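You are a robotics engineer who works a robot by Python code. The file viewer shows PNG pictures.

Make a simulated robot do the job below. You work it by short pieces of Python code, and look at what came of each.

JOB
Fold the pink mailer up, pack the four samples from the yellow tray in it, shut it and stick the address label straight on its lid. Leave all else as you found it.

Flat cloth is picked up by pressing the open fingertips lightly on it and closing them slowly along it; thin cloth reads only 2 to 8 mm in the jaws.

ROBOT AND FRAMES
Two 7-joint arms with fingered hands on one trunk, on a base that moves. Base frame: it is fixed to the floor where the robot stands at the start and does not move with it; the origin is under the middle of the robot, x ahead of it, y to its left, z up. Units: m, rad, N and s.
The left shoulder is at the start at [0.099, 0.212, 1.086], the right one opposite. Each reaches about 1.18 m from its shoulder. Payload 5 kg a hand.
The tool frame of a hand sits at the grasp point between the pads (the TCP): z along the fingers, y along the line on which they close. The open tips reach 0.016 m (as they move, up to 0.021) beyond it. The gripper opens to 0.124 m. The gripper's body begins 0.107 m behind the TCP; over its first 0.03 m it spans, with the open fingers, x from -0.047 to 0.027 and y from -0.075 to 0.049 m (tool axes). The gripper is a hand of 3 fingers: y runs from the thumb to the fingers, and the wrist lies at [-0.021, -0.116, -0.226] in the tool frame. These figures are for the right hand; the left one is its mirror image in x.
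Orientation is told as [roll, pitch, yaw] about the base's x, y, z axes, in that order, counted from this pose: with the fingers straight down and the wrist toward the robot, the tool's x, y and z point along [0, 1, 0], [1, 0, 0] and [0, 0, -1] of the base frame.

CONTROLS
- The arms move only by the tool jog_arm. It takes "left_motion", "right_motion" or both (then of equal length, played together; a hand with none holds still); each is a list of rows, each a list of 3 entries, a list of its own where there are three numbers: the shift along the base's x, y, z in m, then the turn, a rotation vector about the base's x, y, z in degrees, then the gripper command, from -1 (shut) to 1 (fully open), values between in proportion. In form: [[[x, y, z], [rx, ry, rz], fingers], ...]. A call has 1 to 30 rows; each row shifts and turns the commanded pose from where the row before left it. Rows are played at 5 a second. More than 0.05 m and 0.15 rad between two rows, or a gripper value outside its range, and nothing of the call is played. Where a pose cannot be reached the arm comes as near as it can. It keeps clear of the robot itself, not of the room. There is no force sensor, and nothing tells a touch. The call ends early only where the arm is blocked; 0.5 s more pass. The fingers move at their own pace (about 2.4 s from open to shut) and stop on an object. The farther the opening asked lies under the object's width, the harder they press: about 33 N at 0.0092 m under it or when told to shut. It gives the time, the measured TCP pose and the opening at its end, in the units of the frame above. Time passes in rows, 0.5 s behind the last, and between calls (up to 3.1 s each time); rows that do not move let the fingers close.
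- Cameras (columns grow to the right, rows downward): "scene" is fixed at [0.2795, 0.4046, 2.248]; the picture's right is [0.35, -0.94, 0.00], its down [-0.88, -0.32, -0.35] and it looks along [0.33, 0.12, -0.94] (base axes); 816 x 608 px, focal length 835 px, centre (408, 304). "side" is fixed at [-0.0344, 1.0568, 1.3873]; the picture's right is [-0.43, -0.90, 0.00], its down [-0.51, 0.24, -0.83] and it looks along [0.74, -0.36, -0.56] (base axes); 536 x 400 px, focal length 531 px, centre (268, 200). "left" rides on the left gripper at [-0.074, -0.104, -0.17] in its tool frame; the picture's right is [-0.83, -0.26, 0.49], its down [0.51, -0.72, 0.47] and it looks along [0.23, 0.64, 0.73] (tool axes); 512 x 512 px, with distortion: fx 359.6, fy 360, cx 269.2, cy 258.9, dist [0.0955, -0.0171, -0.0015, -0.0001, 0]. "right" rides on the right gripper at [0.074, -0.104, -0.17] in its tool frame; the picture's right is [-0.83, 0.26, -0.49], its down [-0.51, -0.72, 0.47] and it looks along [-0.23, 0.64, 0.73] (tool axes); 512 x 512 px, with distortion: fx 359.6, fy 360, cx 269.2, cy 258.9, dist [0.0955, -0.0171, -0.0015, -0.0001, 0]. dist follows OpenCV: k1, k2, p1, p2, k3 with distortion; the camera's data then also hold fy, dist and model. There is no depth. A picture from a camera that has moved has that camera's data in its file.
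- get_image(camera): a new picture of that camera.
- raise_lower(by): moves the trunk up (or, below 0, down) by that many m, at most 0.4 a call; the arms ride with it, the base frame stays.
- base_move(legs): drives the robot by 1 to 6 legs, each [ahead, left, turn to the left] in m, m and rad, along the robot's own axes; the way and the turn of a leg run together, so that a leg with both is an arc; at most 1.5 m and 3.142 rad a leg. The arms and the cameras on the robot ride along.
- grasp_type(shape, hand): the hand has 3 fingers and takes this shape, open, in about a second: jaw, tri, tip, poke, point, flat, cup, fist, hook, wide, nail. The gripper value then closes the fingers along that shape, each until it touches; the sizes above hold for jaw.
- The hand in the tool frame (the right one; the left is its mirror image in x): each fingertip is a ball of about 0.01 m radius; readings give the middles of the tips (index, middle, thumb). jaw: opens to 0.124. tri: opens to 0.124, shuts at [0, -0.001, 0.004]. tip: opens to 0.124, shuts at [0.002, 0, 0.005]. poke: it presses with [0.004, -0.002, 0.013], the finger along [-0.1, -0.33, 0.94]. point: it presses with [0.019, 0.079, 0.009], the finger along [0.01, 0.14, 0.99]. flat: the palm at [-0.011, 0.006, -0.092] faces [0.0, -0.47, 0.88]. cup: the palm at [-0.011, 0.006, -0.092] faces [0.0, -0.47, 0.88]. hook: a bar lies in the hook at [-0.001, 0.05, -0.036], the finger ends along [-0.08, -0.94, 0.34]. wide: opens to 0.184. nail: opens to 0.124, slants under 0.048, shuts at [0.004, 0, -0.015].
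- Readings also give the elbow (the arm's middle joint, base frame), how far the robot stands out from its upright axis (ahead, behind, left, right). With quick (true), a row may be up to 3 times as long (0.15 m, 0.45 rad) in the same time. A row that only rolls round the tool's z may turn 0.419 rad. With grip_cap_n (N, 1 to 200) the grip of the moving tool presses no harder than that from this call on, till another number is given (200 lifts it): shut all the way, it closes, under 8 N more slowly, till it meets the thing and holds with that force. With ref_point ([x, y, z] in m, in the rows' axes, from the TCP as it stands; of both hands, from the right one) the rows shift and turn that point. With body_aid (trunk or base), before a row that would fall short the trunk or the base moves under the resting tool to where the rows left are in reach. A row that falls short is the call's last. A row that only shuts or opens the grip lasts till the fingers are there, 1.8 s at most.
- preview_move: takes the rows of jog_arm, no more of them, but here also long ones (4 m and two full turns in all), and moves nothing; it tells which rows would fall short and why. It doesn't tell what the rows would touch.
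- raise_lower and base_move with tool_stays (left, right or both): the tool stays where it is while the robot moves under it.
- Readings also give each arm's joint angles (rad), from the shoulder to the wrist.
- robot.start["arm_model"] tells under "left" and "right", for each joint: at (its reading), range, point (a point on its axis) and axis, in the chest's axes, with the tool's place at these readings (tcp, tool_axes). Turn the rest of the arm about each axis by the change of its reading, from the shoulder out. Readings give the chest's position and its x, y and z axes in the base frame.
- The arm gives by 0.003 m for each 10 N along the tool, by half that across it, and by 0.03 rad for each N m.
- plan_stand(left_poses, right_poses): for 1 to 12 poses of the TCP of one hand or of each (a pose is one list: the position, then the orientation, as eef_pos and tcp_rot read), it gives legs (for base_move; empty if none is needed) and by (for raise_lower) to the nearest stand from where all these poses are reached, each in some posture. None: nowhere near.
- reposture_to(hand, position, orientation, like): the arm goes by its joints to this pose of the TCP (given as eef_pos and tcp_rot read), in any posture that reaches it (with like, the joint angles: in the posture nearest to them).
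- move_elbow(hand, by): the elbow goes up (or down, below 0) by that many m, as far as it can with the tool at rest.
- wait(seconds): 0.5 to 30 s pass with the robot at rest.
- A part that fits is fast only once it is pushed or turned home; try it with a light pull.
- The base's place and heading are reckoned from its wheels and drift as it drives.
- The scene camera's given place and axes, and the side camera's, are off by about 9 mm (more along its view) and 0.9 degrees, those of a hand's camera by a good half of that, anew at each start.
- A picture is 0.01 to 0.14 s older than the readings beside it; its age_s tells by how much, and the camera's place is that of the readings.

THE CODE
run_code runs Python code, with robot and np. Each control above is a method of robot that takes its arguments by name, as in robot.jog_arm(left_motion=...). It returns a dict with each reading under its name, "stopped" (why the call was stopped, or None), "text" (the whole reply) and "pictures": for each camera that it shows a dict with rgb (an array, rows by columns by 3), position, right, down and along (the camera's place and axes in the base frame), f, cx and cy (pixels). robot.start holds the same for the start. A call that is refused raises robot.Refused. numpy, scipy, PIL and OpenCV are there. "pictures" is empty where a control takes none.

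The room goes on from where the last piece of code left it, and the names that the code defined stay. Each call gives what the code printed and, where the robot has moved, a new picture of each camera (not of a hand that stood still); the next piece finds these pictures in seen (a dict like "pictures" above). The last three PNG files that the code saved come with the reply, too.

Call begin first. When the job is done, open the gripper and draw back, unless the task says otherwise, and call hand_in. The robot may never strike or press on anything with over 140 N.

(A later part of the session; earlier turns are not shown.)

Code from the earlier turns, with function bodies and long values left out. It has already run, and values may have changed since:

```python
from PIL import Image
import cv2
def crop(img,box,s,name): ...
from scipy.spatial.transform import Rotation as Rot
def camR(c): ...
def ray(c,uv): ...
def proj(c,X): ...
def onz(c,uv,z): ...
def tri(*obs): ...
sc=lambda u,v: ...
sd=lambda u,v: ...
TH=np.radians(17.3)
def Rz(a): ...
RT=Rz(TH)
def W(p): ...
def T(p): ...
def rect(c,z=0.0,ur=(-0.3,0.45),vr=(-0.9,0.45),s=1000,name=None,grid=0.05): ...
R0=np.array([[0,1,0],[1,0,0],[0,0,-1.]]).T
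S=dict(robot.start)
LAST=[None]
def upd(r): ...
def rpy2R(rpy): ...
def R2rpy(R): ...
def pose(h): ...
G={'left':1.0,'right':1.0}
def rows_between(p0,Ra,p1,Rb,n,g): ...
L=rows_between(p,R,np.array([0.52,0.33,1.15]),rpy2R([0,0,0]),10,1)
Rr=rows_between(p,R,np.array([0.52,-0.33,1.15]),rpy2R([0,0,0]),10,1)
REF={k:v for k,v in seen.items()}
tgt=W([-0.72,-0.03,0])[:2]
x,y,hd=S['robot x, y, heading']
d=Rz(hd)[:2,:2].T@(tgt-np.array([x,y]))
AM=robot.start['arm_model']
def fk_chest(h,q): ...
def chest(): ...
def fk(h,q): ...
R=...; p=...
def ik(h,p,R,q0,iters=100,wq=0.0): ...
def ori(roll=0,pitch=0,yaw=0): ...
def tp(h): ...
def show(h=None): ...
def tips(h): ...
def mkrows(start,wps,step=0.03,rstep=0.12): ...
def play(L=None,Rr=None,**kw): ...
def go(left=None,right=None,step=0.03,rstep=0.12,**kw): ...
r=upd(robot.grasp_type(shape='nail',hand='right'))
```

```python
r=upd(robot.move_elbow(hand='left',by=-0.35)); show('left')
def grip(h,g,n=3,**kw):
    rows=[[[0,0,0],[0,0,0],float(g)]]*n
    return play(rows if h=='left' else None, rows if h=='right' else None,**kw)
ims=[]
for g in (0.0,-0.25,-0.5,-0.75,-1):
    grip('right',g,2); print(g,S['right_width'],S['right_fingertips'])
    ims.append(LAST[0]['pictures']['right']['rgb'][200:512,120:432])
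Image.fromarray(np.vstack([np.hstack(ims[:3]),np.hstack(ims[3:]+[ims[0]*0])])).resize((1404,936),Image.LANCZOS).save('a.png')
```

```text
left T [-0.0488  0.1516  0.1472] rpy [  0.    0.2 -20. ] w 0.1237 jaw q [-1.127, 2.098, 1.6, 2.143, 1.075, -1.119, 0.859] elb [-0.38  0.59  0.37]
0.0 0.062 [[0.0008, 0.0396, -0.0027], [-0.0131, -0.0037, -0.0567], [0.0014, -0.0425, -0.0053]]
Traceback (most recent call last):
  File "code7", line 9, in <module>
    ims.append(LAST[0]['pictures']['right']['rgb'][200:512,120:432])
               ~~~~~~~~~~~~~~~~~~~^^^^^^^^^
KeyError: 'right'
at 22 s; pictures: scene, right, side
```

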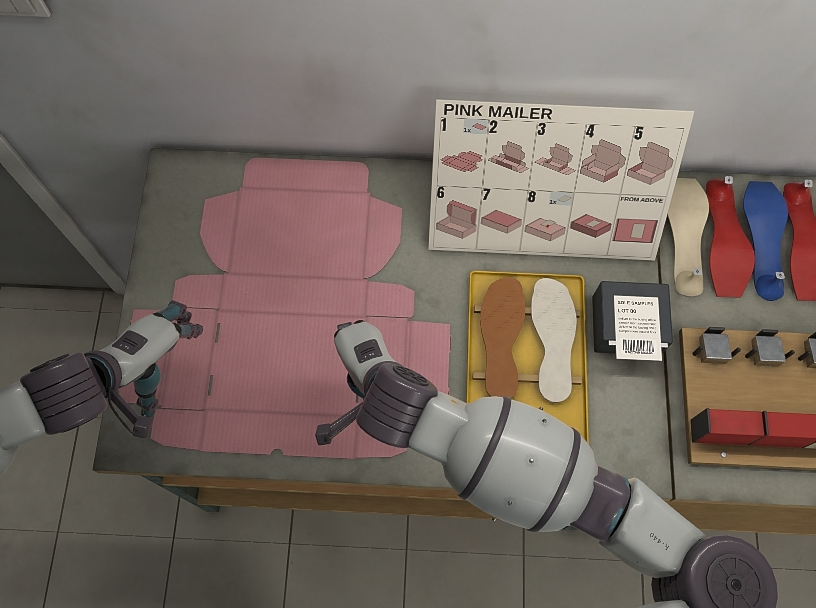

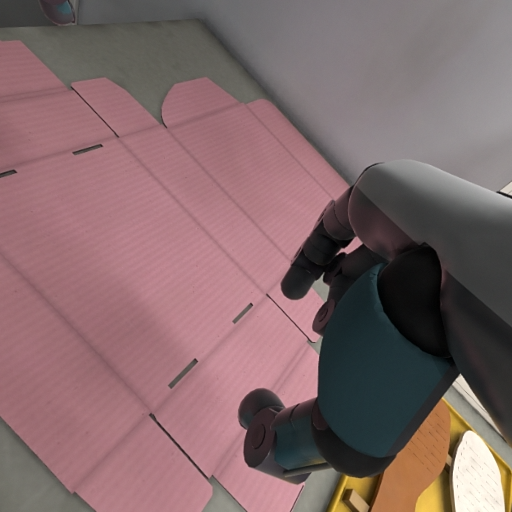

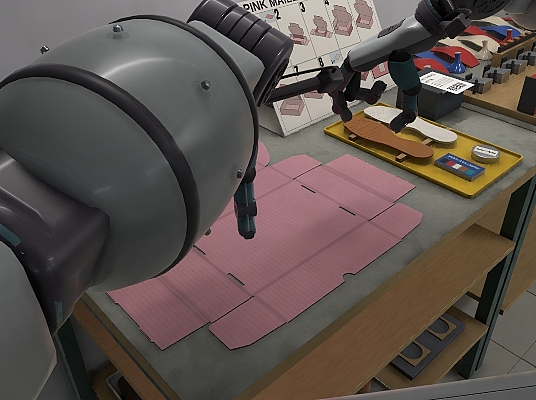

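```python
def snap(c): return robot.get_image(camera=c)['pictures'][c]
ims=[];ims2=[]
for g in (-0.25,-0.5,-0.75,-1):
    grip('right',g,2); print(g,S['right_width'],S['right_fingertips'])
    ims.append(snap('right')['rgb'][220:480,180:440])
    ims2.append(snap('side')['rgb'][30:150,320:440])
Image.fromarray(np.vstack([np.hstack(ims[:2]),np.hstack(ims[2:])])).resize((1200,1200),Image.LANCZOS).save('a.png')
Image.fromarray(np.vstack([np.hstack(ims2[:2]),np.hstack(ims2[2:])])).resize((1200,1200),Image.LANCZOS).save('b.png')
```

```text
-0.25 0.0459 [[0.0036, 0.0333, -0.0151], [-0.0131, -0.0037, -0.0567], [0.0032, -0.0326, -0.0173]]
-0.5 0.0303 [[0.0046, 0.0259, -0.0136], [-0.0131, -0.0037, -0.0567], [0.0033, -0.0264, -0.0161]]
-0.75 0.0158 [[0.0048, 0.0185, -0.0151], [-0.0132, -0.0033, -0.0563], [0.0037, -0.0184, -0.016]]
-1 0.0 [[0.0075, 0.0056, -0.0151], [-0.0134, -0.0051, -0.0597], [0.0031, -0.008, -0.0172]]
at 28 s; pictures: scene, right, side, a.png, b.png
```

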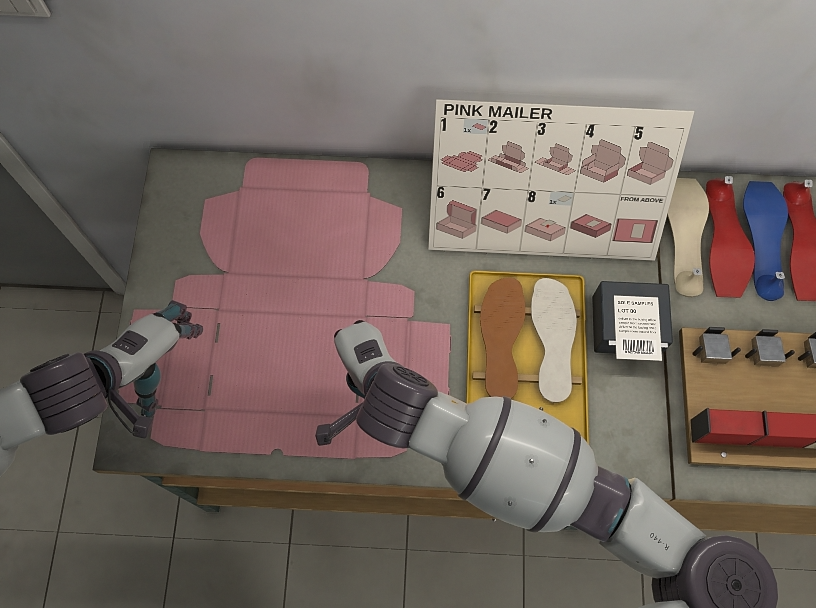

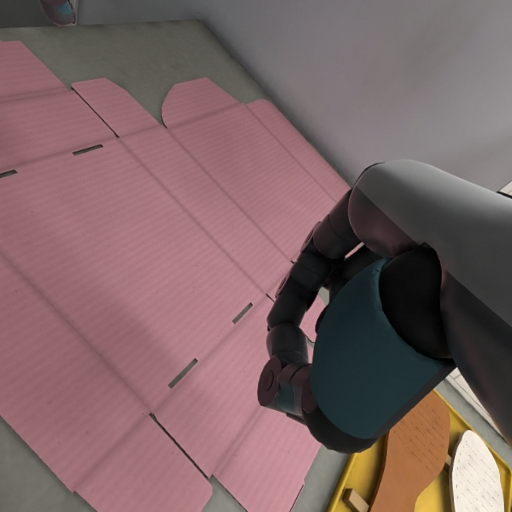

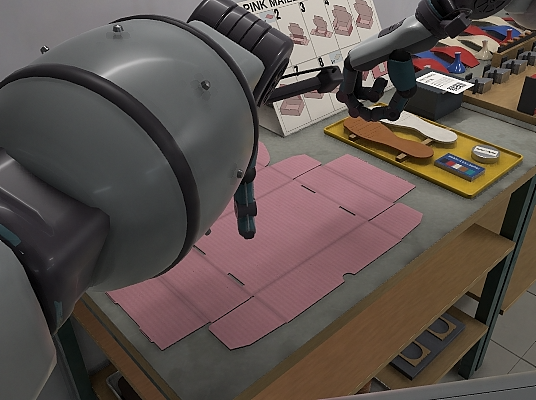

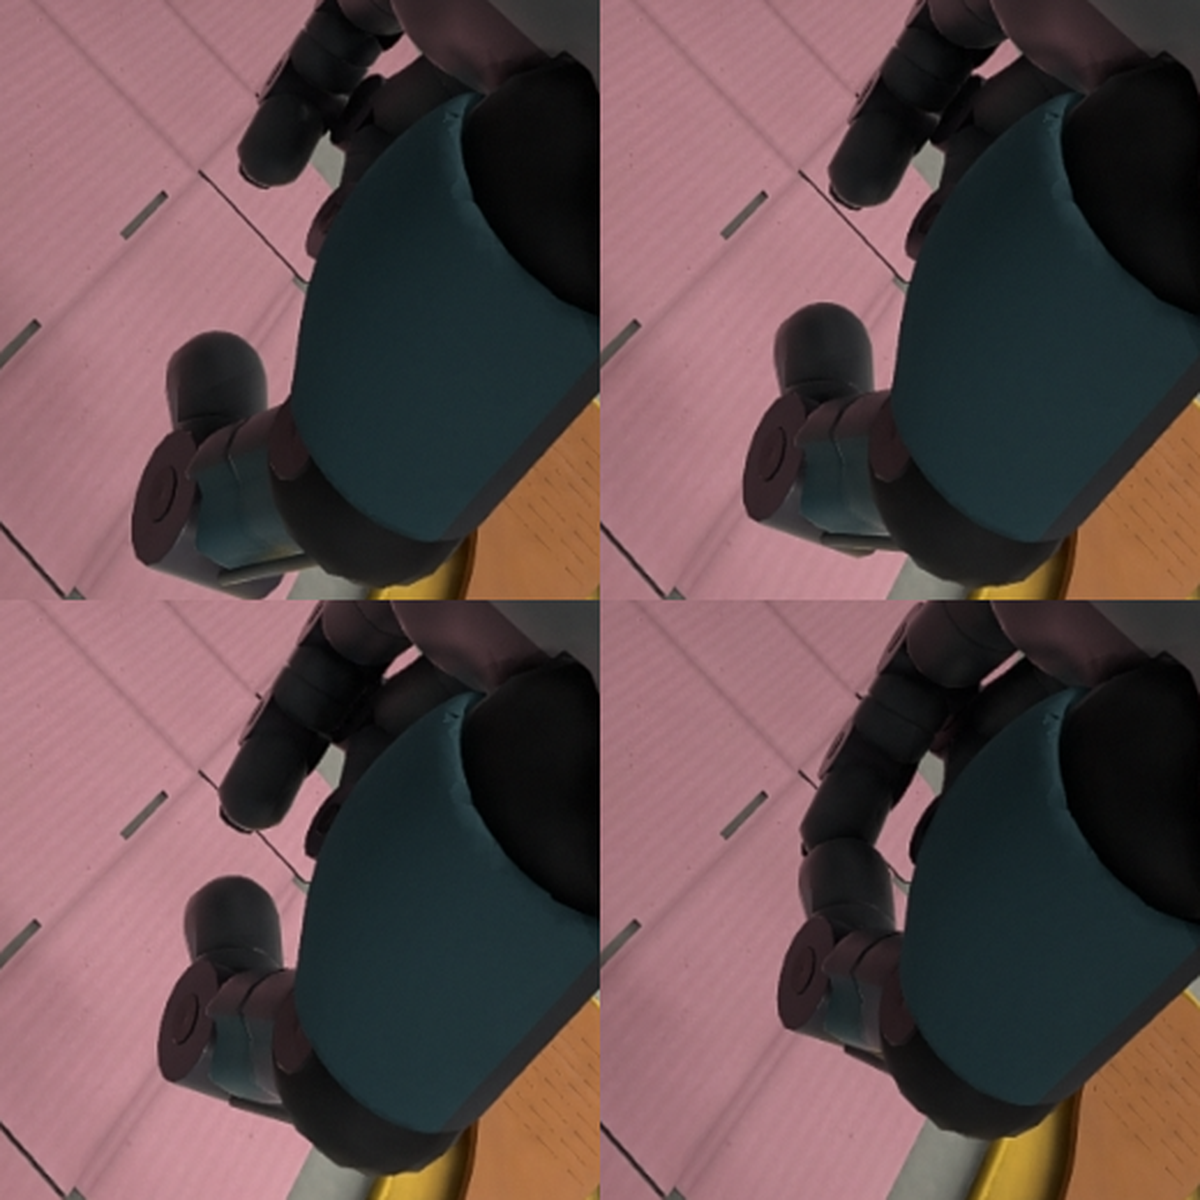

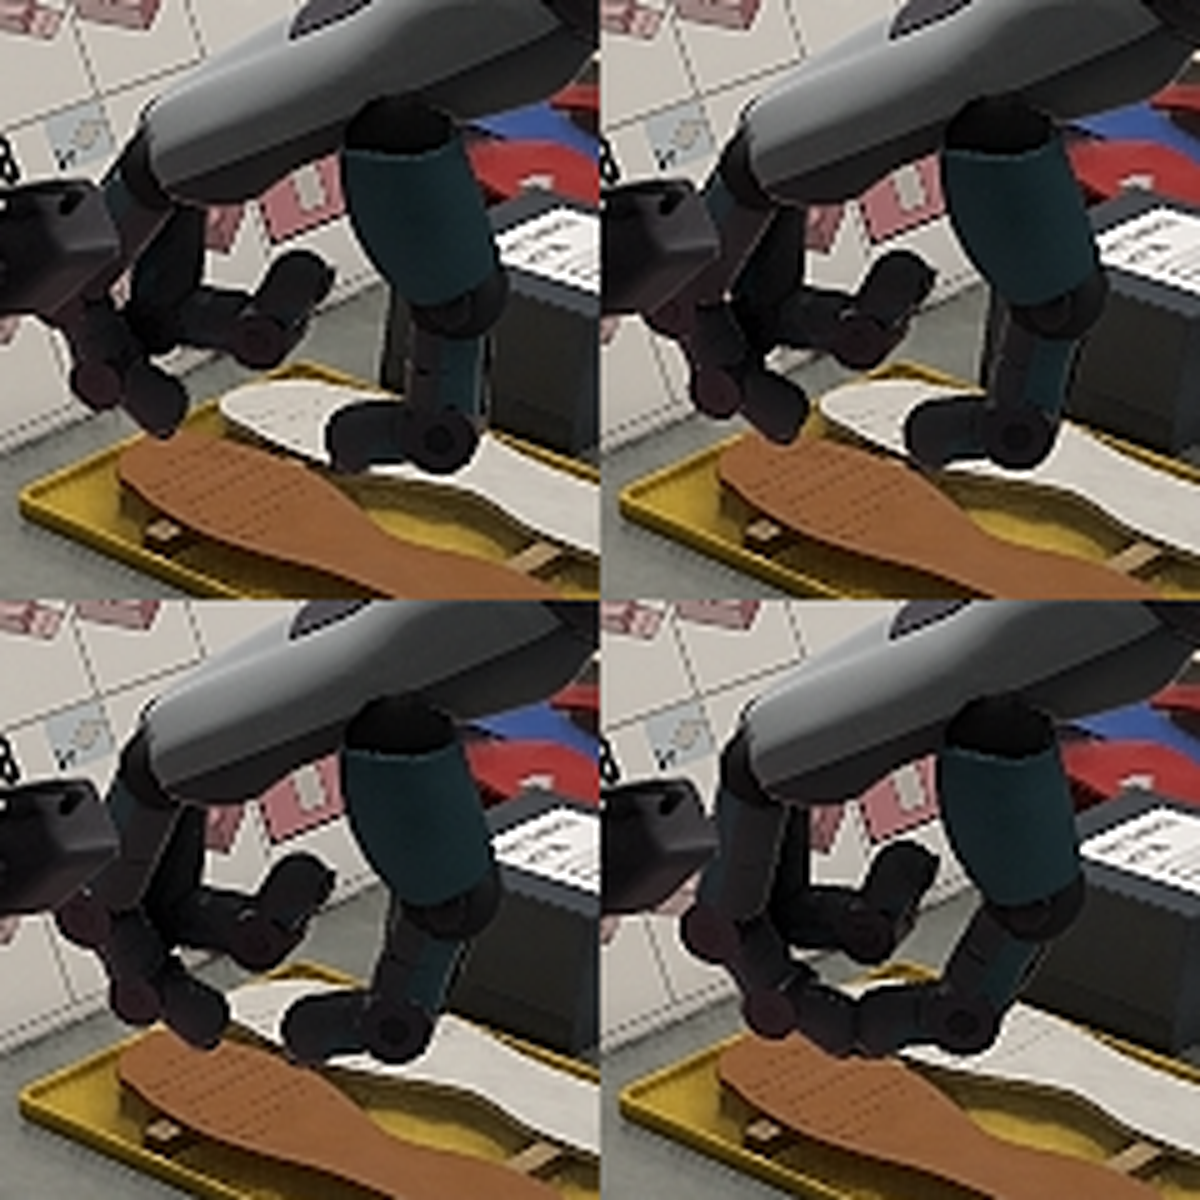

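```python
REF['scene']=dict(REF['scene'])
views=[]
def view(h):
    c=snap(h); c=dict(c); c['hand']=h; c['pose']=pose(h); views.append(c); return c
go(left=[([-0.12,0.36,0.2],ori(0,0,-10),1)])
for p,o in [([-0.08,-0.17,0.2],(0,0,0)),([0.0,-0.2,0.27],(0,10,10)),([0.05,-0.1,0.2],(0,0,55)),([-0.08,-0.08,0.12],(0,10,-20)),([0.08,-0.12,0.15],(-15,15,20))]:
    go(right=[(p,ori(*o),-1)]); robot.wait(seconds=0.5); upd(robot.wait(seconds=0.5)); show('right'); view('right')
go(right=[([-0.12,-0.4,0.22],ori(0,0,10),-1)])
for p,o in [([-0.08,0.17,0.2],(0,0,0)),([0.0,0.2,0.27],(0,10,-10)),([0.05,0.1,0.2],(0,0,-55)),([-0.08,0.08,0.12],(0,10,20)),([0.08,0.12,0.15],(15,15,-20))]:
    go(left=[(p,ori(*o),1)]); robot.wait(seconds=0.5); upd(robot.wait(seconds=0.5)); show('left'); view('left')
Image.fromarray(np.vstack([np.hstack([v['rgb'] for v in views[:5]]),np.hstack([v['rgb'] for v in views[5:]])])).resize((1800,720)).save('a.png')
```

```text
right T [-0.0785 -0.1692  0.199 ] rpy [-0.1  0.1  0.1] w 0.0 nail q [1.873, 0.942, -1.271, 2.246, 0.972, -1.557, 1.234] elb [-0.35 -0.59  0.34]
right T [ 0.0004 -0.2018  0.2705] rpy [0.2 9.7 9.8] w 0.0 nail q [2.0, 0.871, -1.215, 1.892, 1.286, -1.553, 0.803] elb [-0.32 -0.58  0.38]
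right T [ 0.0482 -0.0991  0.1992] rpy [-0.2  0.2 54.8] w 0.0 nail q [1.833, 0.735, -1.175, 1.719, 1.449, -1.196, -0.023] elb [-0.28 -0.53  0.32]
right T [-0.0765 -0.0795  0.1218] rpy [  0.2  10.  -19.6] w 0.0 nail q [1.801, 0.663, -1.321, 2.096, 0.962, -1.803, 1.642] elb [-0.27 -0.5   0.29]
right T [ 0.0779 -0.1201  0.1516] rpy [-15.   14.8  20. ] w 0.0 nail q [1.948, 0.583, -1.388, 1.642, 1.07, -1.525, 0.562] elb [-0.24 -0.46  0.34]
left T [-0.079   0.1697  0.2011] rpy [-0.1  0.  -0.2] w 0.1237 jaw q [-0.756, 2.107, 1.297, 2.251, 1.086, -1.265, 1.314] elb [-0.39  0.58  0.46]
left T [-0.0006  0.201   0.2704] rpy [-0.1 10.  -9.9] w 0.1237 jaw q [-0.681, 2.19, 1.337, 1.883, 1.496, -1.25, 0.785] elb [-0.37  0.56  0.5 ]
left T [0.0519 0.0998 0.1997] rpy [  0.    0.  -54.8] w 0.1237 jaw q [-0.892, 2.314, 1.395, 1.712, 1.763, -0.878, -0.115] elb [-0.31  0.52  0.44]
left T [-0.08    0.0806  0.1215] rpy [ 0.1 10.2 19.8] w 0.1237 jaw q [-0.806, 2.414, 1.204, 2.129, 1.183, -1.396, 1.801] elb [-0.29  0.49  0.47]
left T [0.0782 0.1212 0.1491] rpy [ 15.   14.8 -19.8] w 0.1237 jaw q [-0.792, 2.527, 1.185, 1.66, 1.354, -1.171, 0.649] elb [-0.26  0.44  0.49]
at 67 s; pictures: scene, right, left, side, a.png
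```

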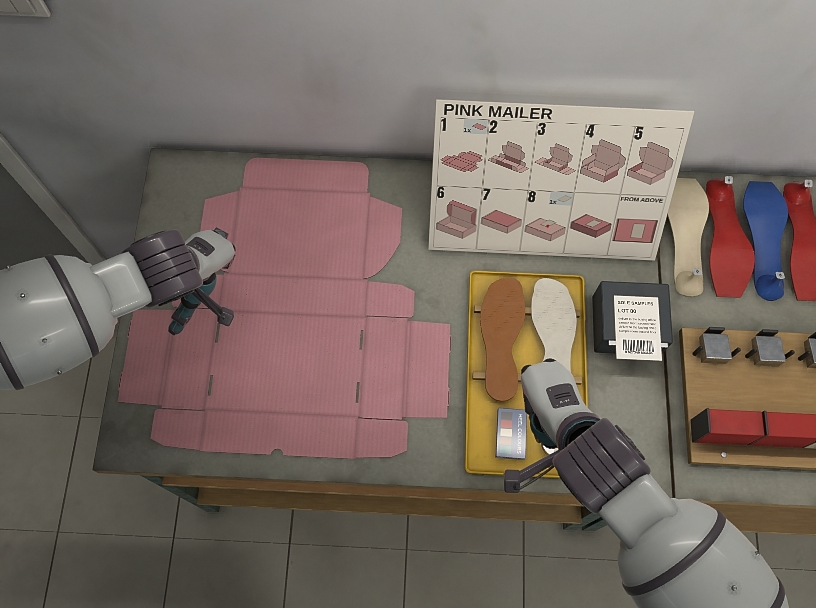

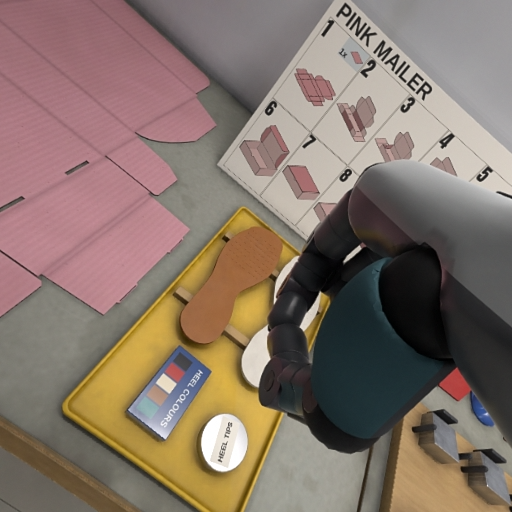

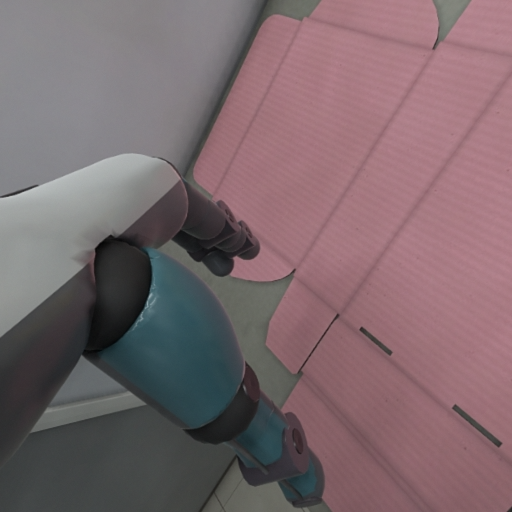

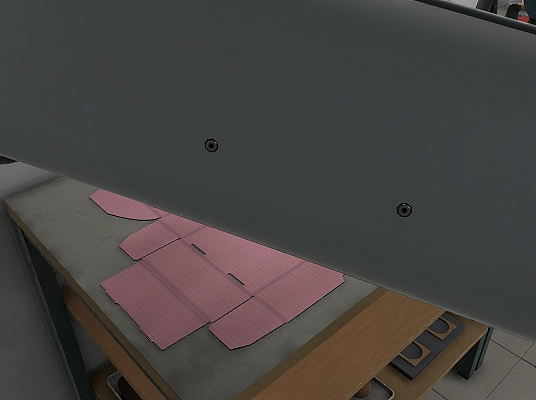

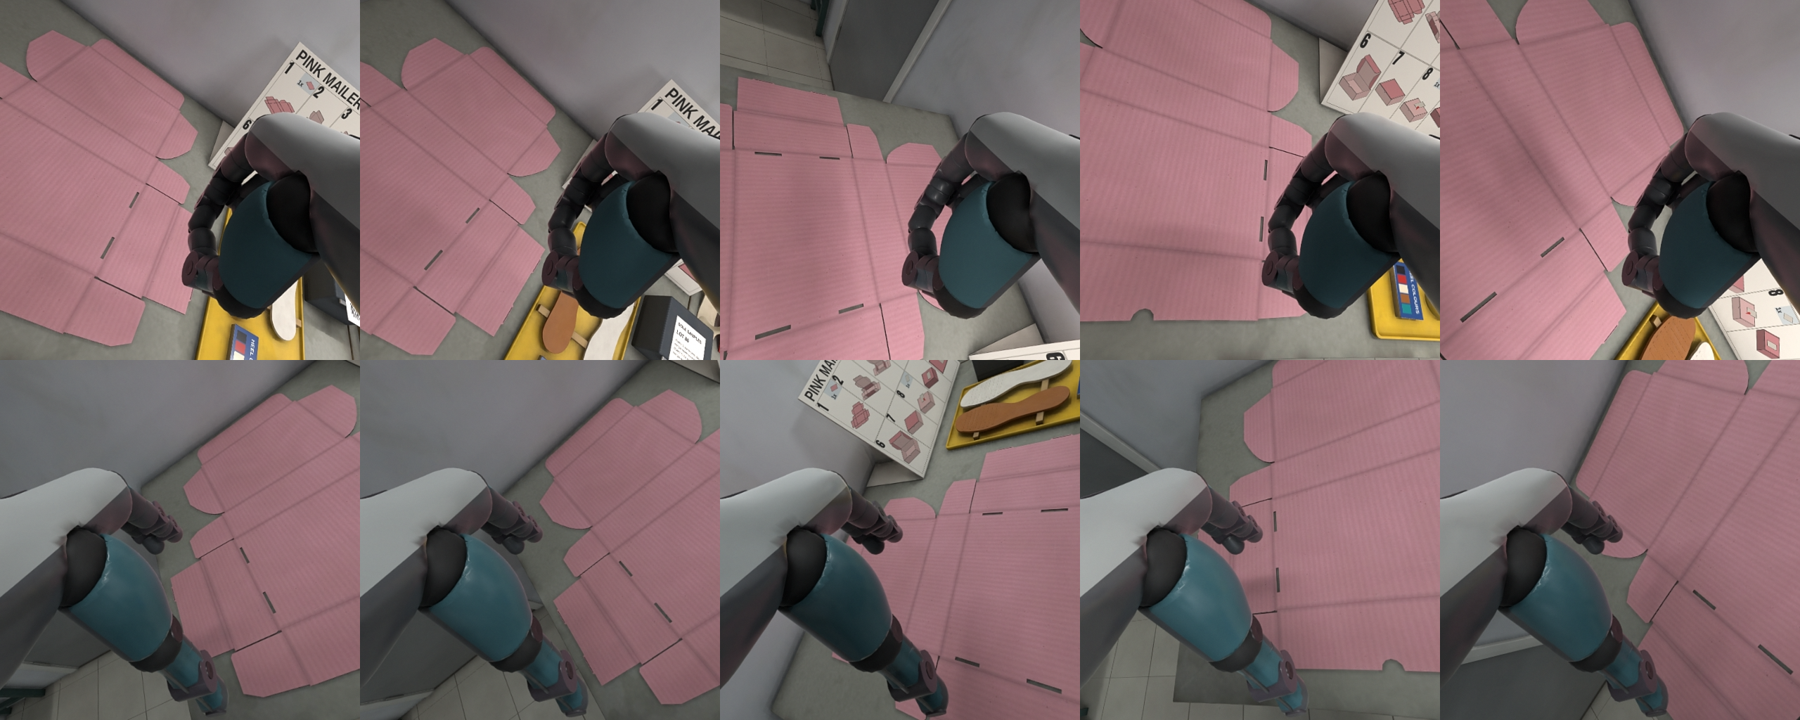

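```python
go(left=[([-0.15,0.38,0.2],ori(0,0,-10),1)])
SC0=dict(snap('scene')); SD0=dict(REF['side'])
from scipy.optimize import least_squares
def pinkness(im):
    f=im.astype(np.float32); return np.clip((f[...,0]-f[...,1])/(f[...,0]+f[...,1]+10)*6,0,1).astype(np.float32)
def patch(c,u,v,z,half,s=2000):
    a=np.arange(-half,half+1e-9,1/s); U,V=np.meshgrid(u-a,v-a,indexing='ij')
    X=W(np.c_[U.ravel(),V.ravel(),np.full(U.size,z)])
    uv=proj(c,X).reshape(U.shape+(2,)).astype(np.float32)
    h,w=c['rgb'].shape[:2]
    ok=(uv[...,0].min()>0)&(uv[...,0].max()<w-1)&(uv[...,1].min()>0)&(uv[...,1].max()<h-1)&(((X-c['position'])@c['along']).min()>0)
    return cv2.remap(c['rgb'],uv[...,0],uv[...,1],cv2.INTER_LINEAR),ok
half=[(0.05,0.128),(-0.047,0.128),(0.085,0.281),(-0.082,0.281),(0.09,0.213),(-0.088,0.213),(0.152,0.205),(-0.148,0.205),(0.162,0.135),(0.308,0.184),(0.333,0.122),(0.395,0.11)]
FP=[(u,v*s+0.002) for u,v in half for s in (1,-1)]+[(-0.155,0.002)]
FP=np.array(FP)
tmpl=[pinkness(patch(SC0,u,v,0,0.022 if abs(v)<0.135 and abs(u)<0.06 else 0.014)[0]) for u,v in FP]
def corr(c,par):
    c=dict(c); R=camR(c); dR=Rot.from_rotvec(par[3:]).as_matrix()
    c['position']=np.array(c['position'])+R.T@par[:3]; R2=dR@R
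    c['right'],c['down'],c['along']=R2; return c
allv=[('scene',SC0),('side',SD0)]+[(v['hand'],v) for v in views]
CAL={k:np.zeros(6) for k in ('scene','side','left','right')}; PT=FP.copy(); ZB=0.0
for it,srch in enumerate((0.02,0.008,0.005)):
    obs=[]
    for vi,(k,c0) in enumerate(allv):
        c=corr(c0,CAL[k])
        for j,(u,v) in enumerate(PT):
            hf=(tmpl[j].shape[0]-1)/4000
            im,ok=patch(c,u,v,ZB,hf+srch)
            if not patch(c,u,v,ZB,hf,200)[1]: continue
            m=cv2.matchTemplate(pinkness(im),tmpl[j],cv2.TM_CCOEFF_NORMED); _,mx,_,(x,y)=cv2.minMaxLoc(m)
            if mx<0.85 or min(x,y)==0 or max(x,y)==m.shape[0]-1: continue
            n=(m.shape[0]-1)/2
            obs.append((vi,j,proj(c,W([u-(y-n)/2000,v-(x-n)/2000,ZB]))[0]))
    keys=list(CAL)
    def res(x):
        cal={k:x[6*i:6*i+6] for i,k in enumerate(keys)}; z=x[24]; pt=x[25:].reshape(-1,2)
        X=W(np.c_[pt,np.full(len(pt),z)]); pr=[proj(corr(c0,cal[k]),X) for k,c0 in allv]
        r=[(pr[vi][j]-uv)*(1.5 if vi<2 else 1) for vi,j,uv in obs]
        pri=[cal[k]/(np.r_[[0.012]*3,[0.015]*3] if k in('scene','side') else np.r_[[0.004]*3,[0.008]*3]) for k in keys]
        return np.concatenate(r+pri+[(pt-FP).ravel()/0.05])
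    x0=np.r_[np.concatenate([CAL[k] for k in keys]),ZB,PT.ravel()]
    o=least_squares(res,x0,loss='soft_l1',x_scale=0.01); x=o.x
    CAL={k:x[6*i:6*i+6] for i,k in enumerate(keys)}; ZB=x[24]; PT=x[25:].reshape(-1,2)
    r=res(x)[:2*len(obs)].reshape(-1,2); print(len(obs),np.median(np.linalg.norm(r,axis=1)),ZB)
print(CAL); print(np.c_[FP,PT-FP])
for vi in range(len(allv)):
    e=np.array([r[i] for i,ob in enumerate(obs) if ob[0]==vi]); print(vi,len(e),np.median(e,0),np.median(np.linalg.norm(e,axis=1)))
```

```text
126 0.4997179212679228 -0.02751545249212284
158 0.4452208544187637 -0.026900349034326806
158 0.4157291712696476 -0.026841109340916686
{'scene': array([-0.0044,  0.0046,  0.0067, -0.0065, -0.0089, -0.0132]), 'side': array([-0.0077,  0.0046,  0.0006,  0.0092,  0.0042, -0.014 ]), 'left': array([ 0.0009, -0.0029, -0.0048,  0.0049, -0.0051, -0.0001]), 'right': array([-0.0002, -0.0046, -0.0045, -0.0031,  0.0053, -0.0041])}
[[ 0.05    0.13    0.0194 -0.0024]
 [ 0.05   -0.126   0.0159 -0.0058]
 [-0.047   0.13    0.018  -0.0012]
 [-0.047  -0.126   0.0147 -0.0042]
 [ 0.085   0.283   0.0219 -0.0007]
 [ 0.085  -0.279   0.0139 -0.009 ]
 [-0.082   0.283   0.0196  0.0015]
 [-0.082  -0.279   0.0109 -0.0066]
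 [ 0.09    0.215   0.0214 -0.0016]
 [ 0.09   -0.211   0.015  -0.0081]
 [-0.088   0.215   0.0184  0.0006]
 [-0.088  -0.211   0.0116 -0.0051]
 [ 0.152   0.207   0.0219 -0.0024]
 [ 0.152  -0.203   0.0169 -0.009 ]
 [-0.148   0.207   0.0172  0.0009]
 [-0.148  -0.203   0.0116 -0.0044]
 [ 0.162   0.137   0.0217 -0.0042]
 [ 0.162  -0.133   0.018  -0.008 ]
 [ 0.308   0.186   0.025  -0.0051]
 [ 0.308  -0.182   0.0207 -0.0111]
 [ 0.333   0.124   0.0251 -0.0067]
 [ 0.333  -0.12    0.0212 -0.0103]
 [ 0.395   0.112   0.0258 -0.0076]
 [ 0.395  -0.108   0.0235 -0.0108]
 [-0.155   0.002   0.0153 -0.0008]]
0 25 [-0.0046  0.0017] 0.27872642599136177
1 23 [-0.1102  0.0598] 0.3370747007590967
2 15 [ 0.3628 -0.4143] 0.5946863821254352
3 15 [-0.2235 -0.0796] 0.3799887141224991
4 12 [-0.2223  0.3173] 0.40799025721304205
5 7 [0.2574 0.9931] 1.044165145150991
6 8 [-0.0503 -0.0462] 0.22538399650423876
7 14 [-0.1081  0.2833] 0.42425173886512824
8 16 [ 0.027 -0.439] 0.4848994226582944
9 8 [0.7047 0.3889] 0.865993568351319
10 7 [0.306  0.0389] 0.34218070732858735
11 8 [-0.5829 -0.0267] 0.6854420656617826
at 72 s; pictures: scene, left, side
```

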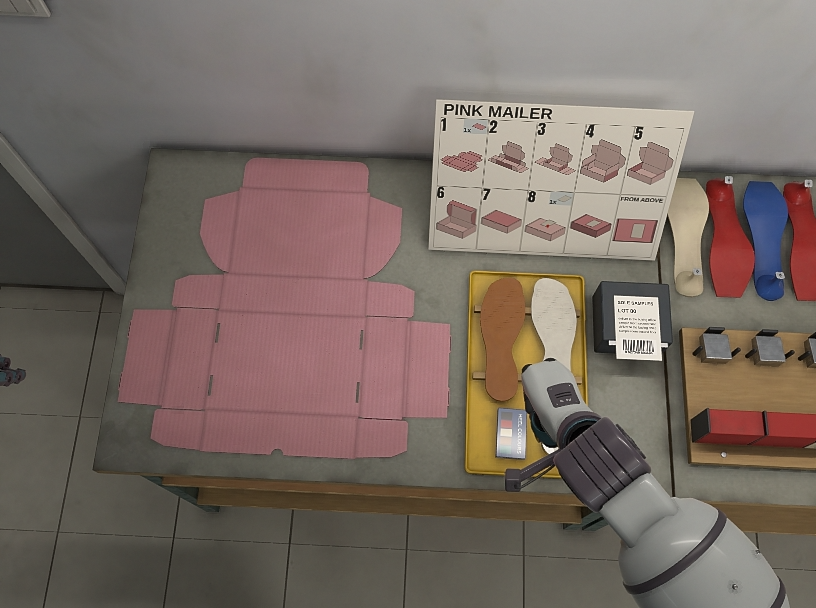

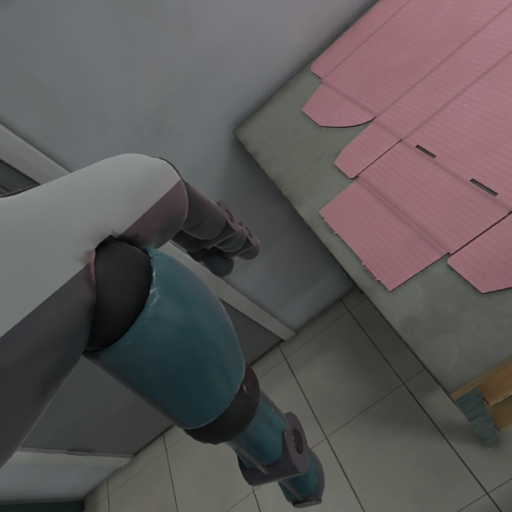

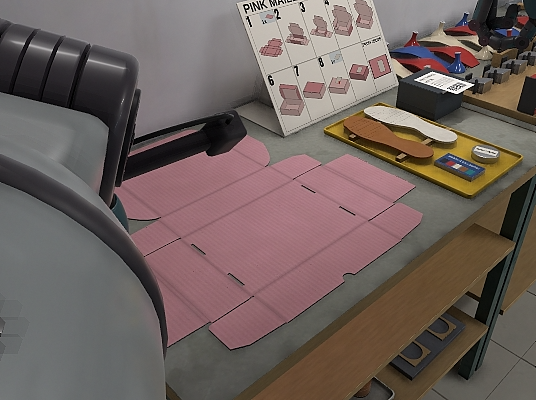

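```python
Onew=W([0.0168,-0.0014,ZB-0.002]); TH=TH-np.radians(0.83); O=Onew; RT=Rz(TH); print(O,np.degrees(TH))
def snap(c): return corr(robot.get_image(camera=c)['pictures'][c],CAL[c])
SC1=corr(SC0,CAL['scene']); SD1=corr(SD0,CAL['side'])
rect(SC1,z=0.002,name='a.png',s=2000,vr=(-0.34,0.34),ur=(-0.23,0.44),grid=0.02);
a=rect(corr(views[0],CAL['right']),z=0.002,s=4000,vr=(-0.31,-0.08),ur=(-0.18,0.18),grid=0.01,name='b.png')
a=rect(snap('left'),z=0.002,s=4000,vr=(0.08,0.33),ur=(-0.18,0.18),grid=0.01,name='c.png')
```

```text
[0.6083 0.7464 0.8212] 16.470000000000002
at 74 s; pictures: a.png, b.png, c.png
```

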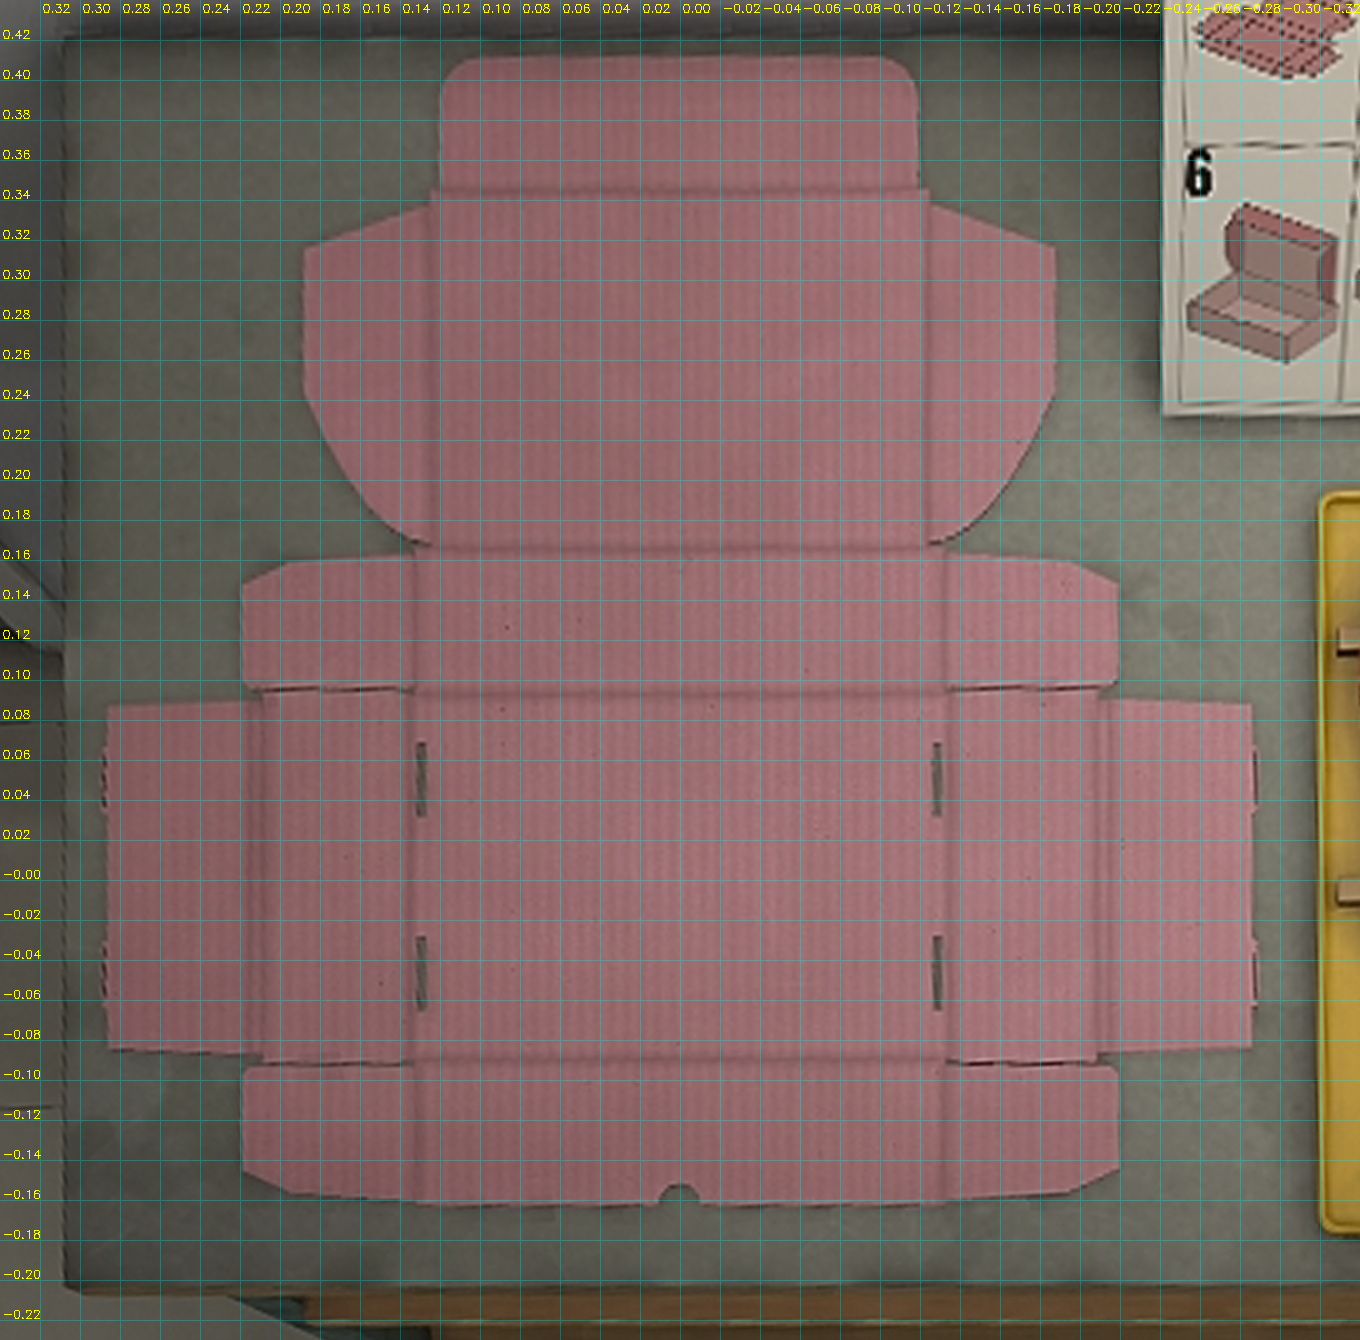

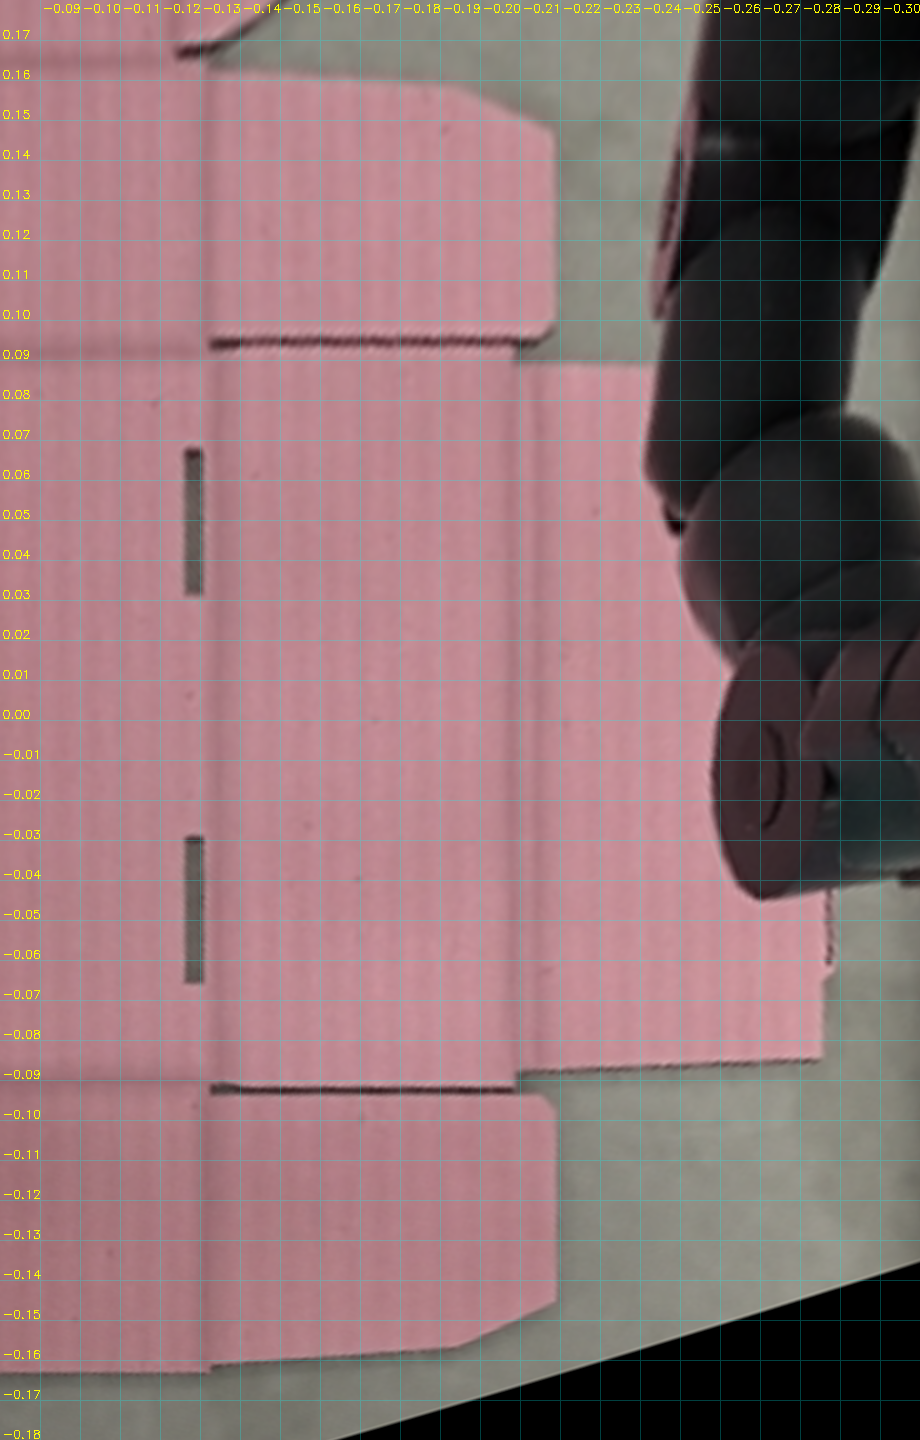

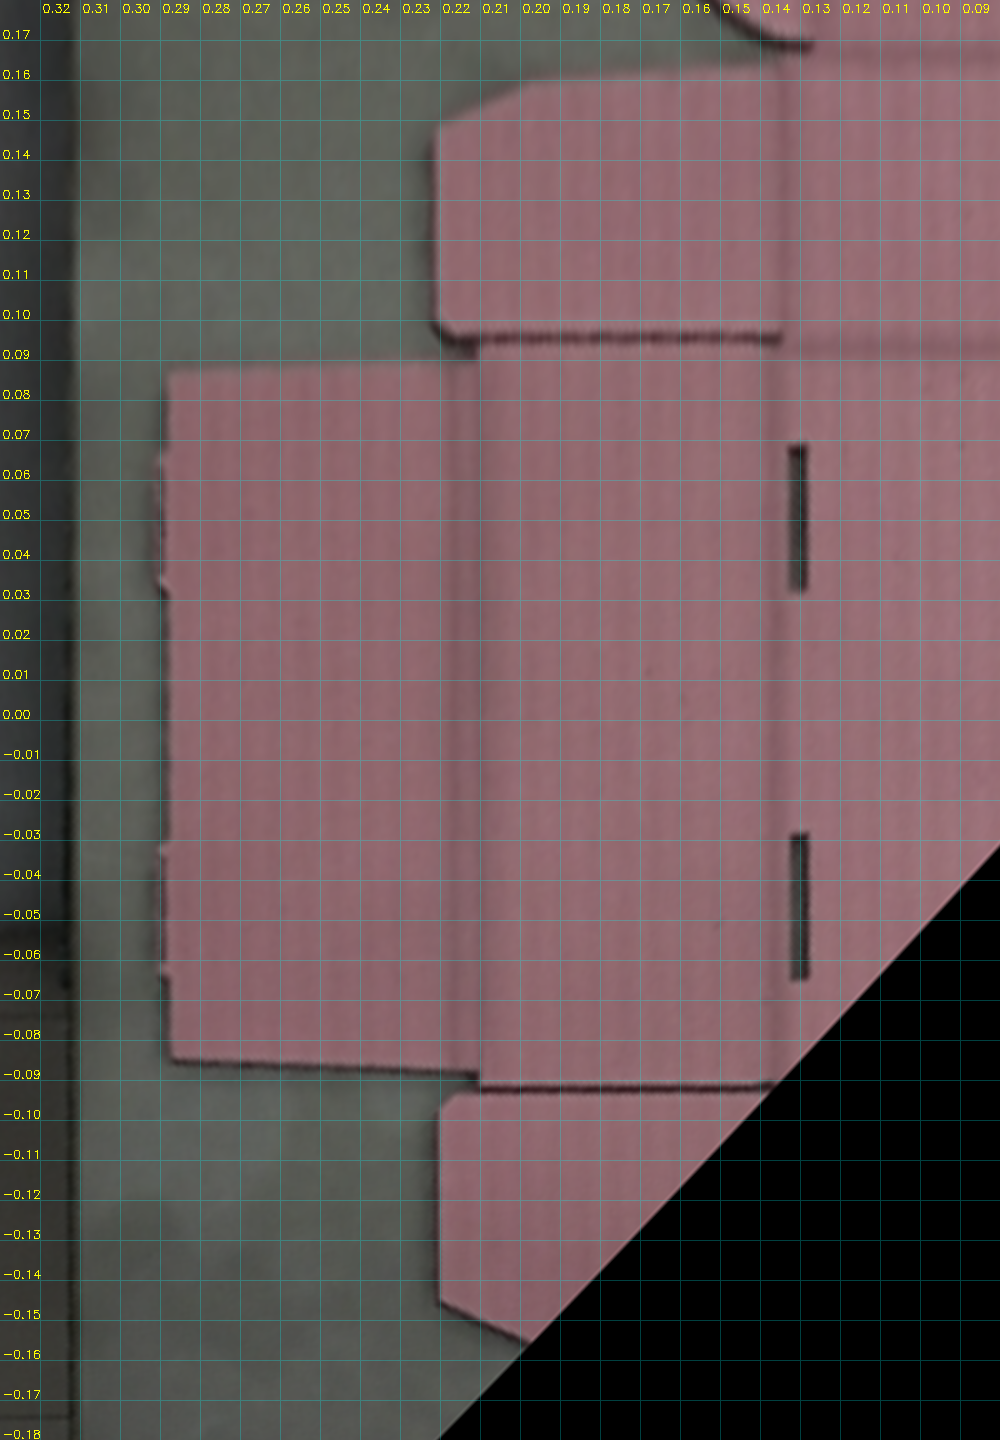

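```python
def row(dp=(0,0,0),dr=(0,0,0),g=0): return [list(map(float,RT@np.array(dp,float))),list(map(float,RT@np.array(dr,float))),float(g)]
def mv(h,dp=(0,0,0),dr=(0,0,0),n=1,g=None,**kw):
    g=G[h] if g is None else g
    rows=[row(np.array(dp,float)/n,np.array(dr,float)/n,g)]*n
    return play(rows if h=='left' else None, rows if h=='right' else None,**kw)
go(left=[([0.02,0.03,0.12],ori(0,0,-80),1),([0.02,0.03,0.03],ori(0,0,-80),1)]); show('left')
z0=tp('left')[0][2]
for i in range(9):
    mv('left',(0,0,-0.002)); print(round(z0-0.002*(i+1),4),tp('left')[0],np.degrees(R2rpy(tp('left')[1])).round(1),S['left_fingertips'],tips('left')[:,2])
    if tp('left')[0][2]-(z0-0.002*(i+1))>0.002: break
```

```text
left T [0.0215 0.0311 0.0312] rpy [ -0.3  -0.1 -79.9] w 0.1237 jaw q [-1.077, 2.51, 1.225, 1.529, 2.077, -0.712, -0.801] elb [-0.27  0.45  0.4 ]
0.0292 [0.02   0.0281 0.0279] [ -0.3  -0.1 -79.9] [[-0.009, 0.0703, 0.0047], [0.0156, 0.0721, 0.0051], [0.0003, -0.0724, 0.0015]] [0.0234 0.0229 0.0263]
0.0272 [0.0201 0.0287 0.0273] [ -0.3  -0.1 -79.8] [[-0.009, 0.0703, 0.0047], [0.0156, 0.0721, 0.0051], [0.0003, -0.0724, 0.0015]] [0.0228 0.0223 0.0257]
0.0252 [0.0205 0.0291 0.0231] [ -0.3  -0.1 -79.8] [[-0.009, 0.0703, 0.0047], [0.0156, 0.0721, 0.0051], [0.0003, -0.0724, 0.0015]] [0.0186 0.0181 0.0215]
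0.0232 [0.0219 0.0289 0.0224] [ -0.4  -0.1 -79.8] [[-0.009, 0.0703, 0.0047], [0.0156, 0.0721, 0.0051], [0.0003, -0.0724, 0.0015]] [0.0179 0.0174 0.0208]
0.0212 [0.0189 0.0288 0.0198] [ -0.4  -0.1 -79.8] [[-0.009, 0.0703, 0.0047], [0.0156, 0.0721, 0.0051], [0.0003, -0.0724, 0.0015]] [0.0153 0.0148 0.0182]
0.0192 [0.0193 0.0291 0.0171] [ -0.4  -0.1 -79.8] [[-0.009, 0.0703, 0.0047], [0.0156, 0.0721, 0.0051], [0.0003, -0.0724, 0.0015]] [0.0126 0.0121 0.0155]
0.0172 [0.0194 0.0288 0.0166] [ -0.3  -0.2 -79.9] [[-0.009, 0.0703, 0.0047], [0.0156, 0.0721, 0.0051], [0.0003, -0.0724, 0.0015]] [0.0123 0.0118 0.0149]
0.0152 [0.0196 0.0291 0.0154] [ -0.2  -0.5 -79.9] [[-0.009, 0.0703, 0.0047], [0.016, 0.0705, 0.0051], [0.0003, -0.0724, 0.0015]] [0.0113 0.0108 0.0134]
0.0132 [0.0197 0.0282 0.0148] [ -0.2  -0.8 -80. ] [[-0.009, 0.0703, 0.0047], [0.0156, 0.072, 0.004], [0.0003, -0.0724, 0.0015]] [0.0112 0.0118 0.0123]
at 84 s; pictures: scene, left, side
```

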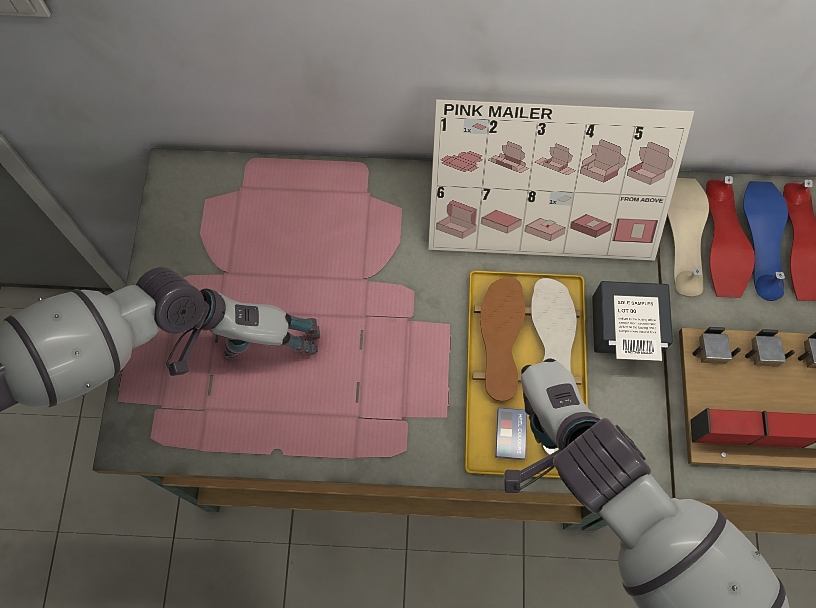

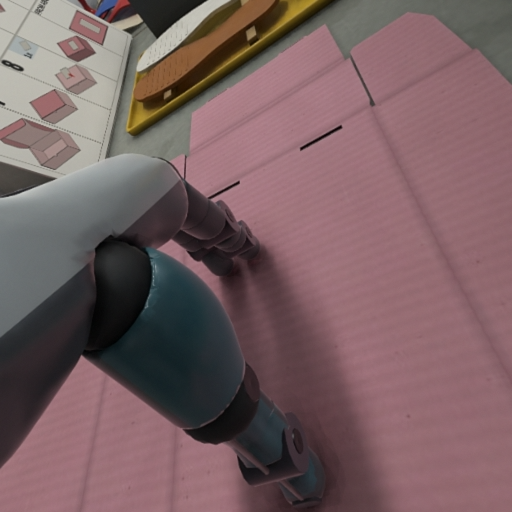

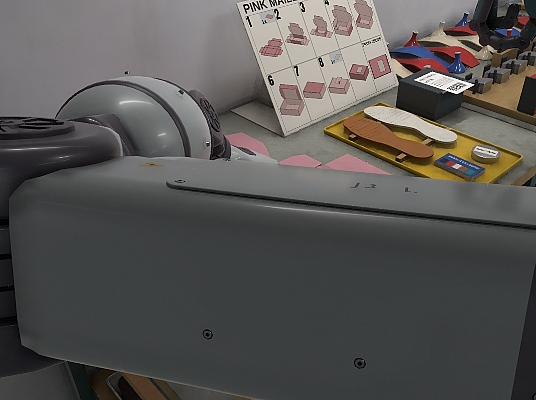

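```python
CMD={'left':(np.array([0.0198,0.0289,0.012]),ori(0,0,-80)),'right':(np.array([-0.12,-0.4,0.22]),ori(0,0,10))}
def play(L=None,Rr=None,**kw):
    n=max(len(L or []),len(Rr or []))
    if L: L=L+[[[0,0,0],[0,0,0],L[-1][2]]]*(n-len(L)); G['left']=L[-1][2]
    if Rr: Rr=Rr+[[[0,0,0],[0,0,0],Rr[-1][2]]]*(n-len(Rr)); G['right']=Rr[-1][2]
    for i in range(0,n,30):
        a={}
        if L: a['left_motion']=L[i:i+30]
        if Rr: a['right_motion']=Rr[i:i+30]
        r=upd(robot.jog_arm(**a,**kw))
        extra=[l for l in r['text'].split('\n') if not any(l.startswith(x) for x in ('time_s','left_','right_','left joints','right joints','trunk travel','robot x','stands out','chest '))]
        if extra: print('|'.join(extra))
        for k,rows in a.items():
            h=k.split('_')[0]; p,R=CMD[h]
            for rw in rows:
                p=p+RT.T@np.array(rw[0]); R=Rot.from_rotvec(RT.T@np.radians(rw[1])).as_matrix()@R
            CMD[h]=(p,R)
        if r.get('stopped') or extra:
            for k in a: CMD[k.split('_')[0]]=tp(k.split('_')[0])
            raise RuntimeError('move cut short')
    return True
def go(left=None,right=None,step=0.03,rstep=0.12,**kw):
    L=mkrows(CMD['left'],left,step,rstep) if left else None
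    Rr=mkrows(CMD['right'],right,step,rstep) if right else None
    return play(L,Rr,**kw)
def err(h):
    p,R=tp(h); return ((p-CMD[h][0])*1000).round(1), np.degrees(Rot.from_matrix(R@CMD[h][1].T).as_rotvec()).round(1)
def show(h=None):
    for k in ([h] if h else ['left','right']):
        p,R=tp(k); e=err(k); print(k,p,'rpy',np.degrees(R2rpy(R)).round(1),'err',e[0],e[1],'w',S[k+'_width'],S[k+'_shape'],'q',np.round(S[k+'_joint angles'],2),'elb',T(S[k+'_elbow']).round(2))
mv('left',(0,0,-0.001)); show('left')
mv('left',(-0.08,0.05,0),n=12); show('left'); print(S['left_fingertips'])
rect(snap('scene'),z=0.002,name='a.png',s=1400,vr=(-0.4,0.45),ur=(-0.33,0.44),grid=0.05);
```

```text
left [0.0197 0.0287 0.0148] rpy [  0.   -1.3 -79.9] err [-0.1 -0.2  3.8] [-1.2 -0.2  0.1] w 0.1237 jaw q [-1.11  2.51  1.23  1.52  2.08 -0.69 -0.83] elb [-0.27  0.44  0.39]
left [-0.0604  0.078   0.0164] rpy [  0.2  -1.3 -79.8] err [-0.2 -0.9  5.4] [-1.3 -0.5  0.2] w 0.1237 jaw q [-1.    2.35  1.08  1.78  2.04 -0.58 -0.78] elb [-0.32  0.5   0.42]
[[-0.009, 0.0703, 0.0047], [0.0145, 0.0708, 0.0047], [0.0003, -0.0732, 0.0029]]
at 90 s; pictures: scene, left, side, a.png
```

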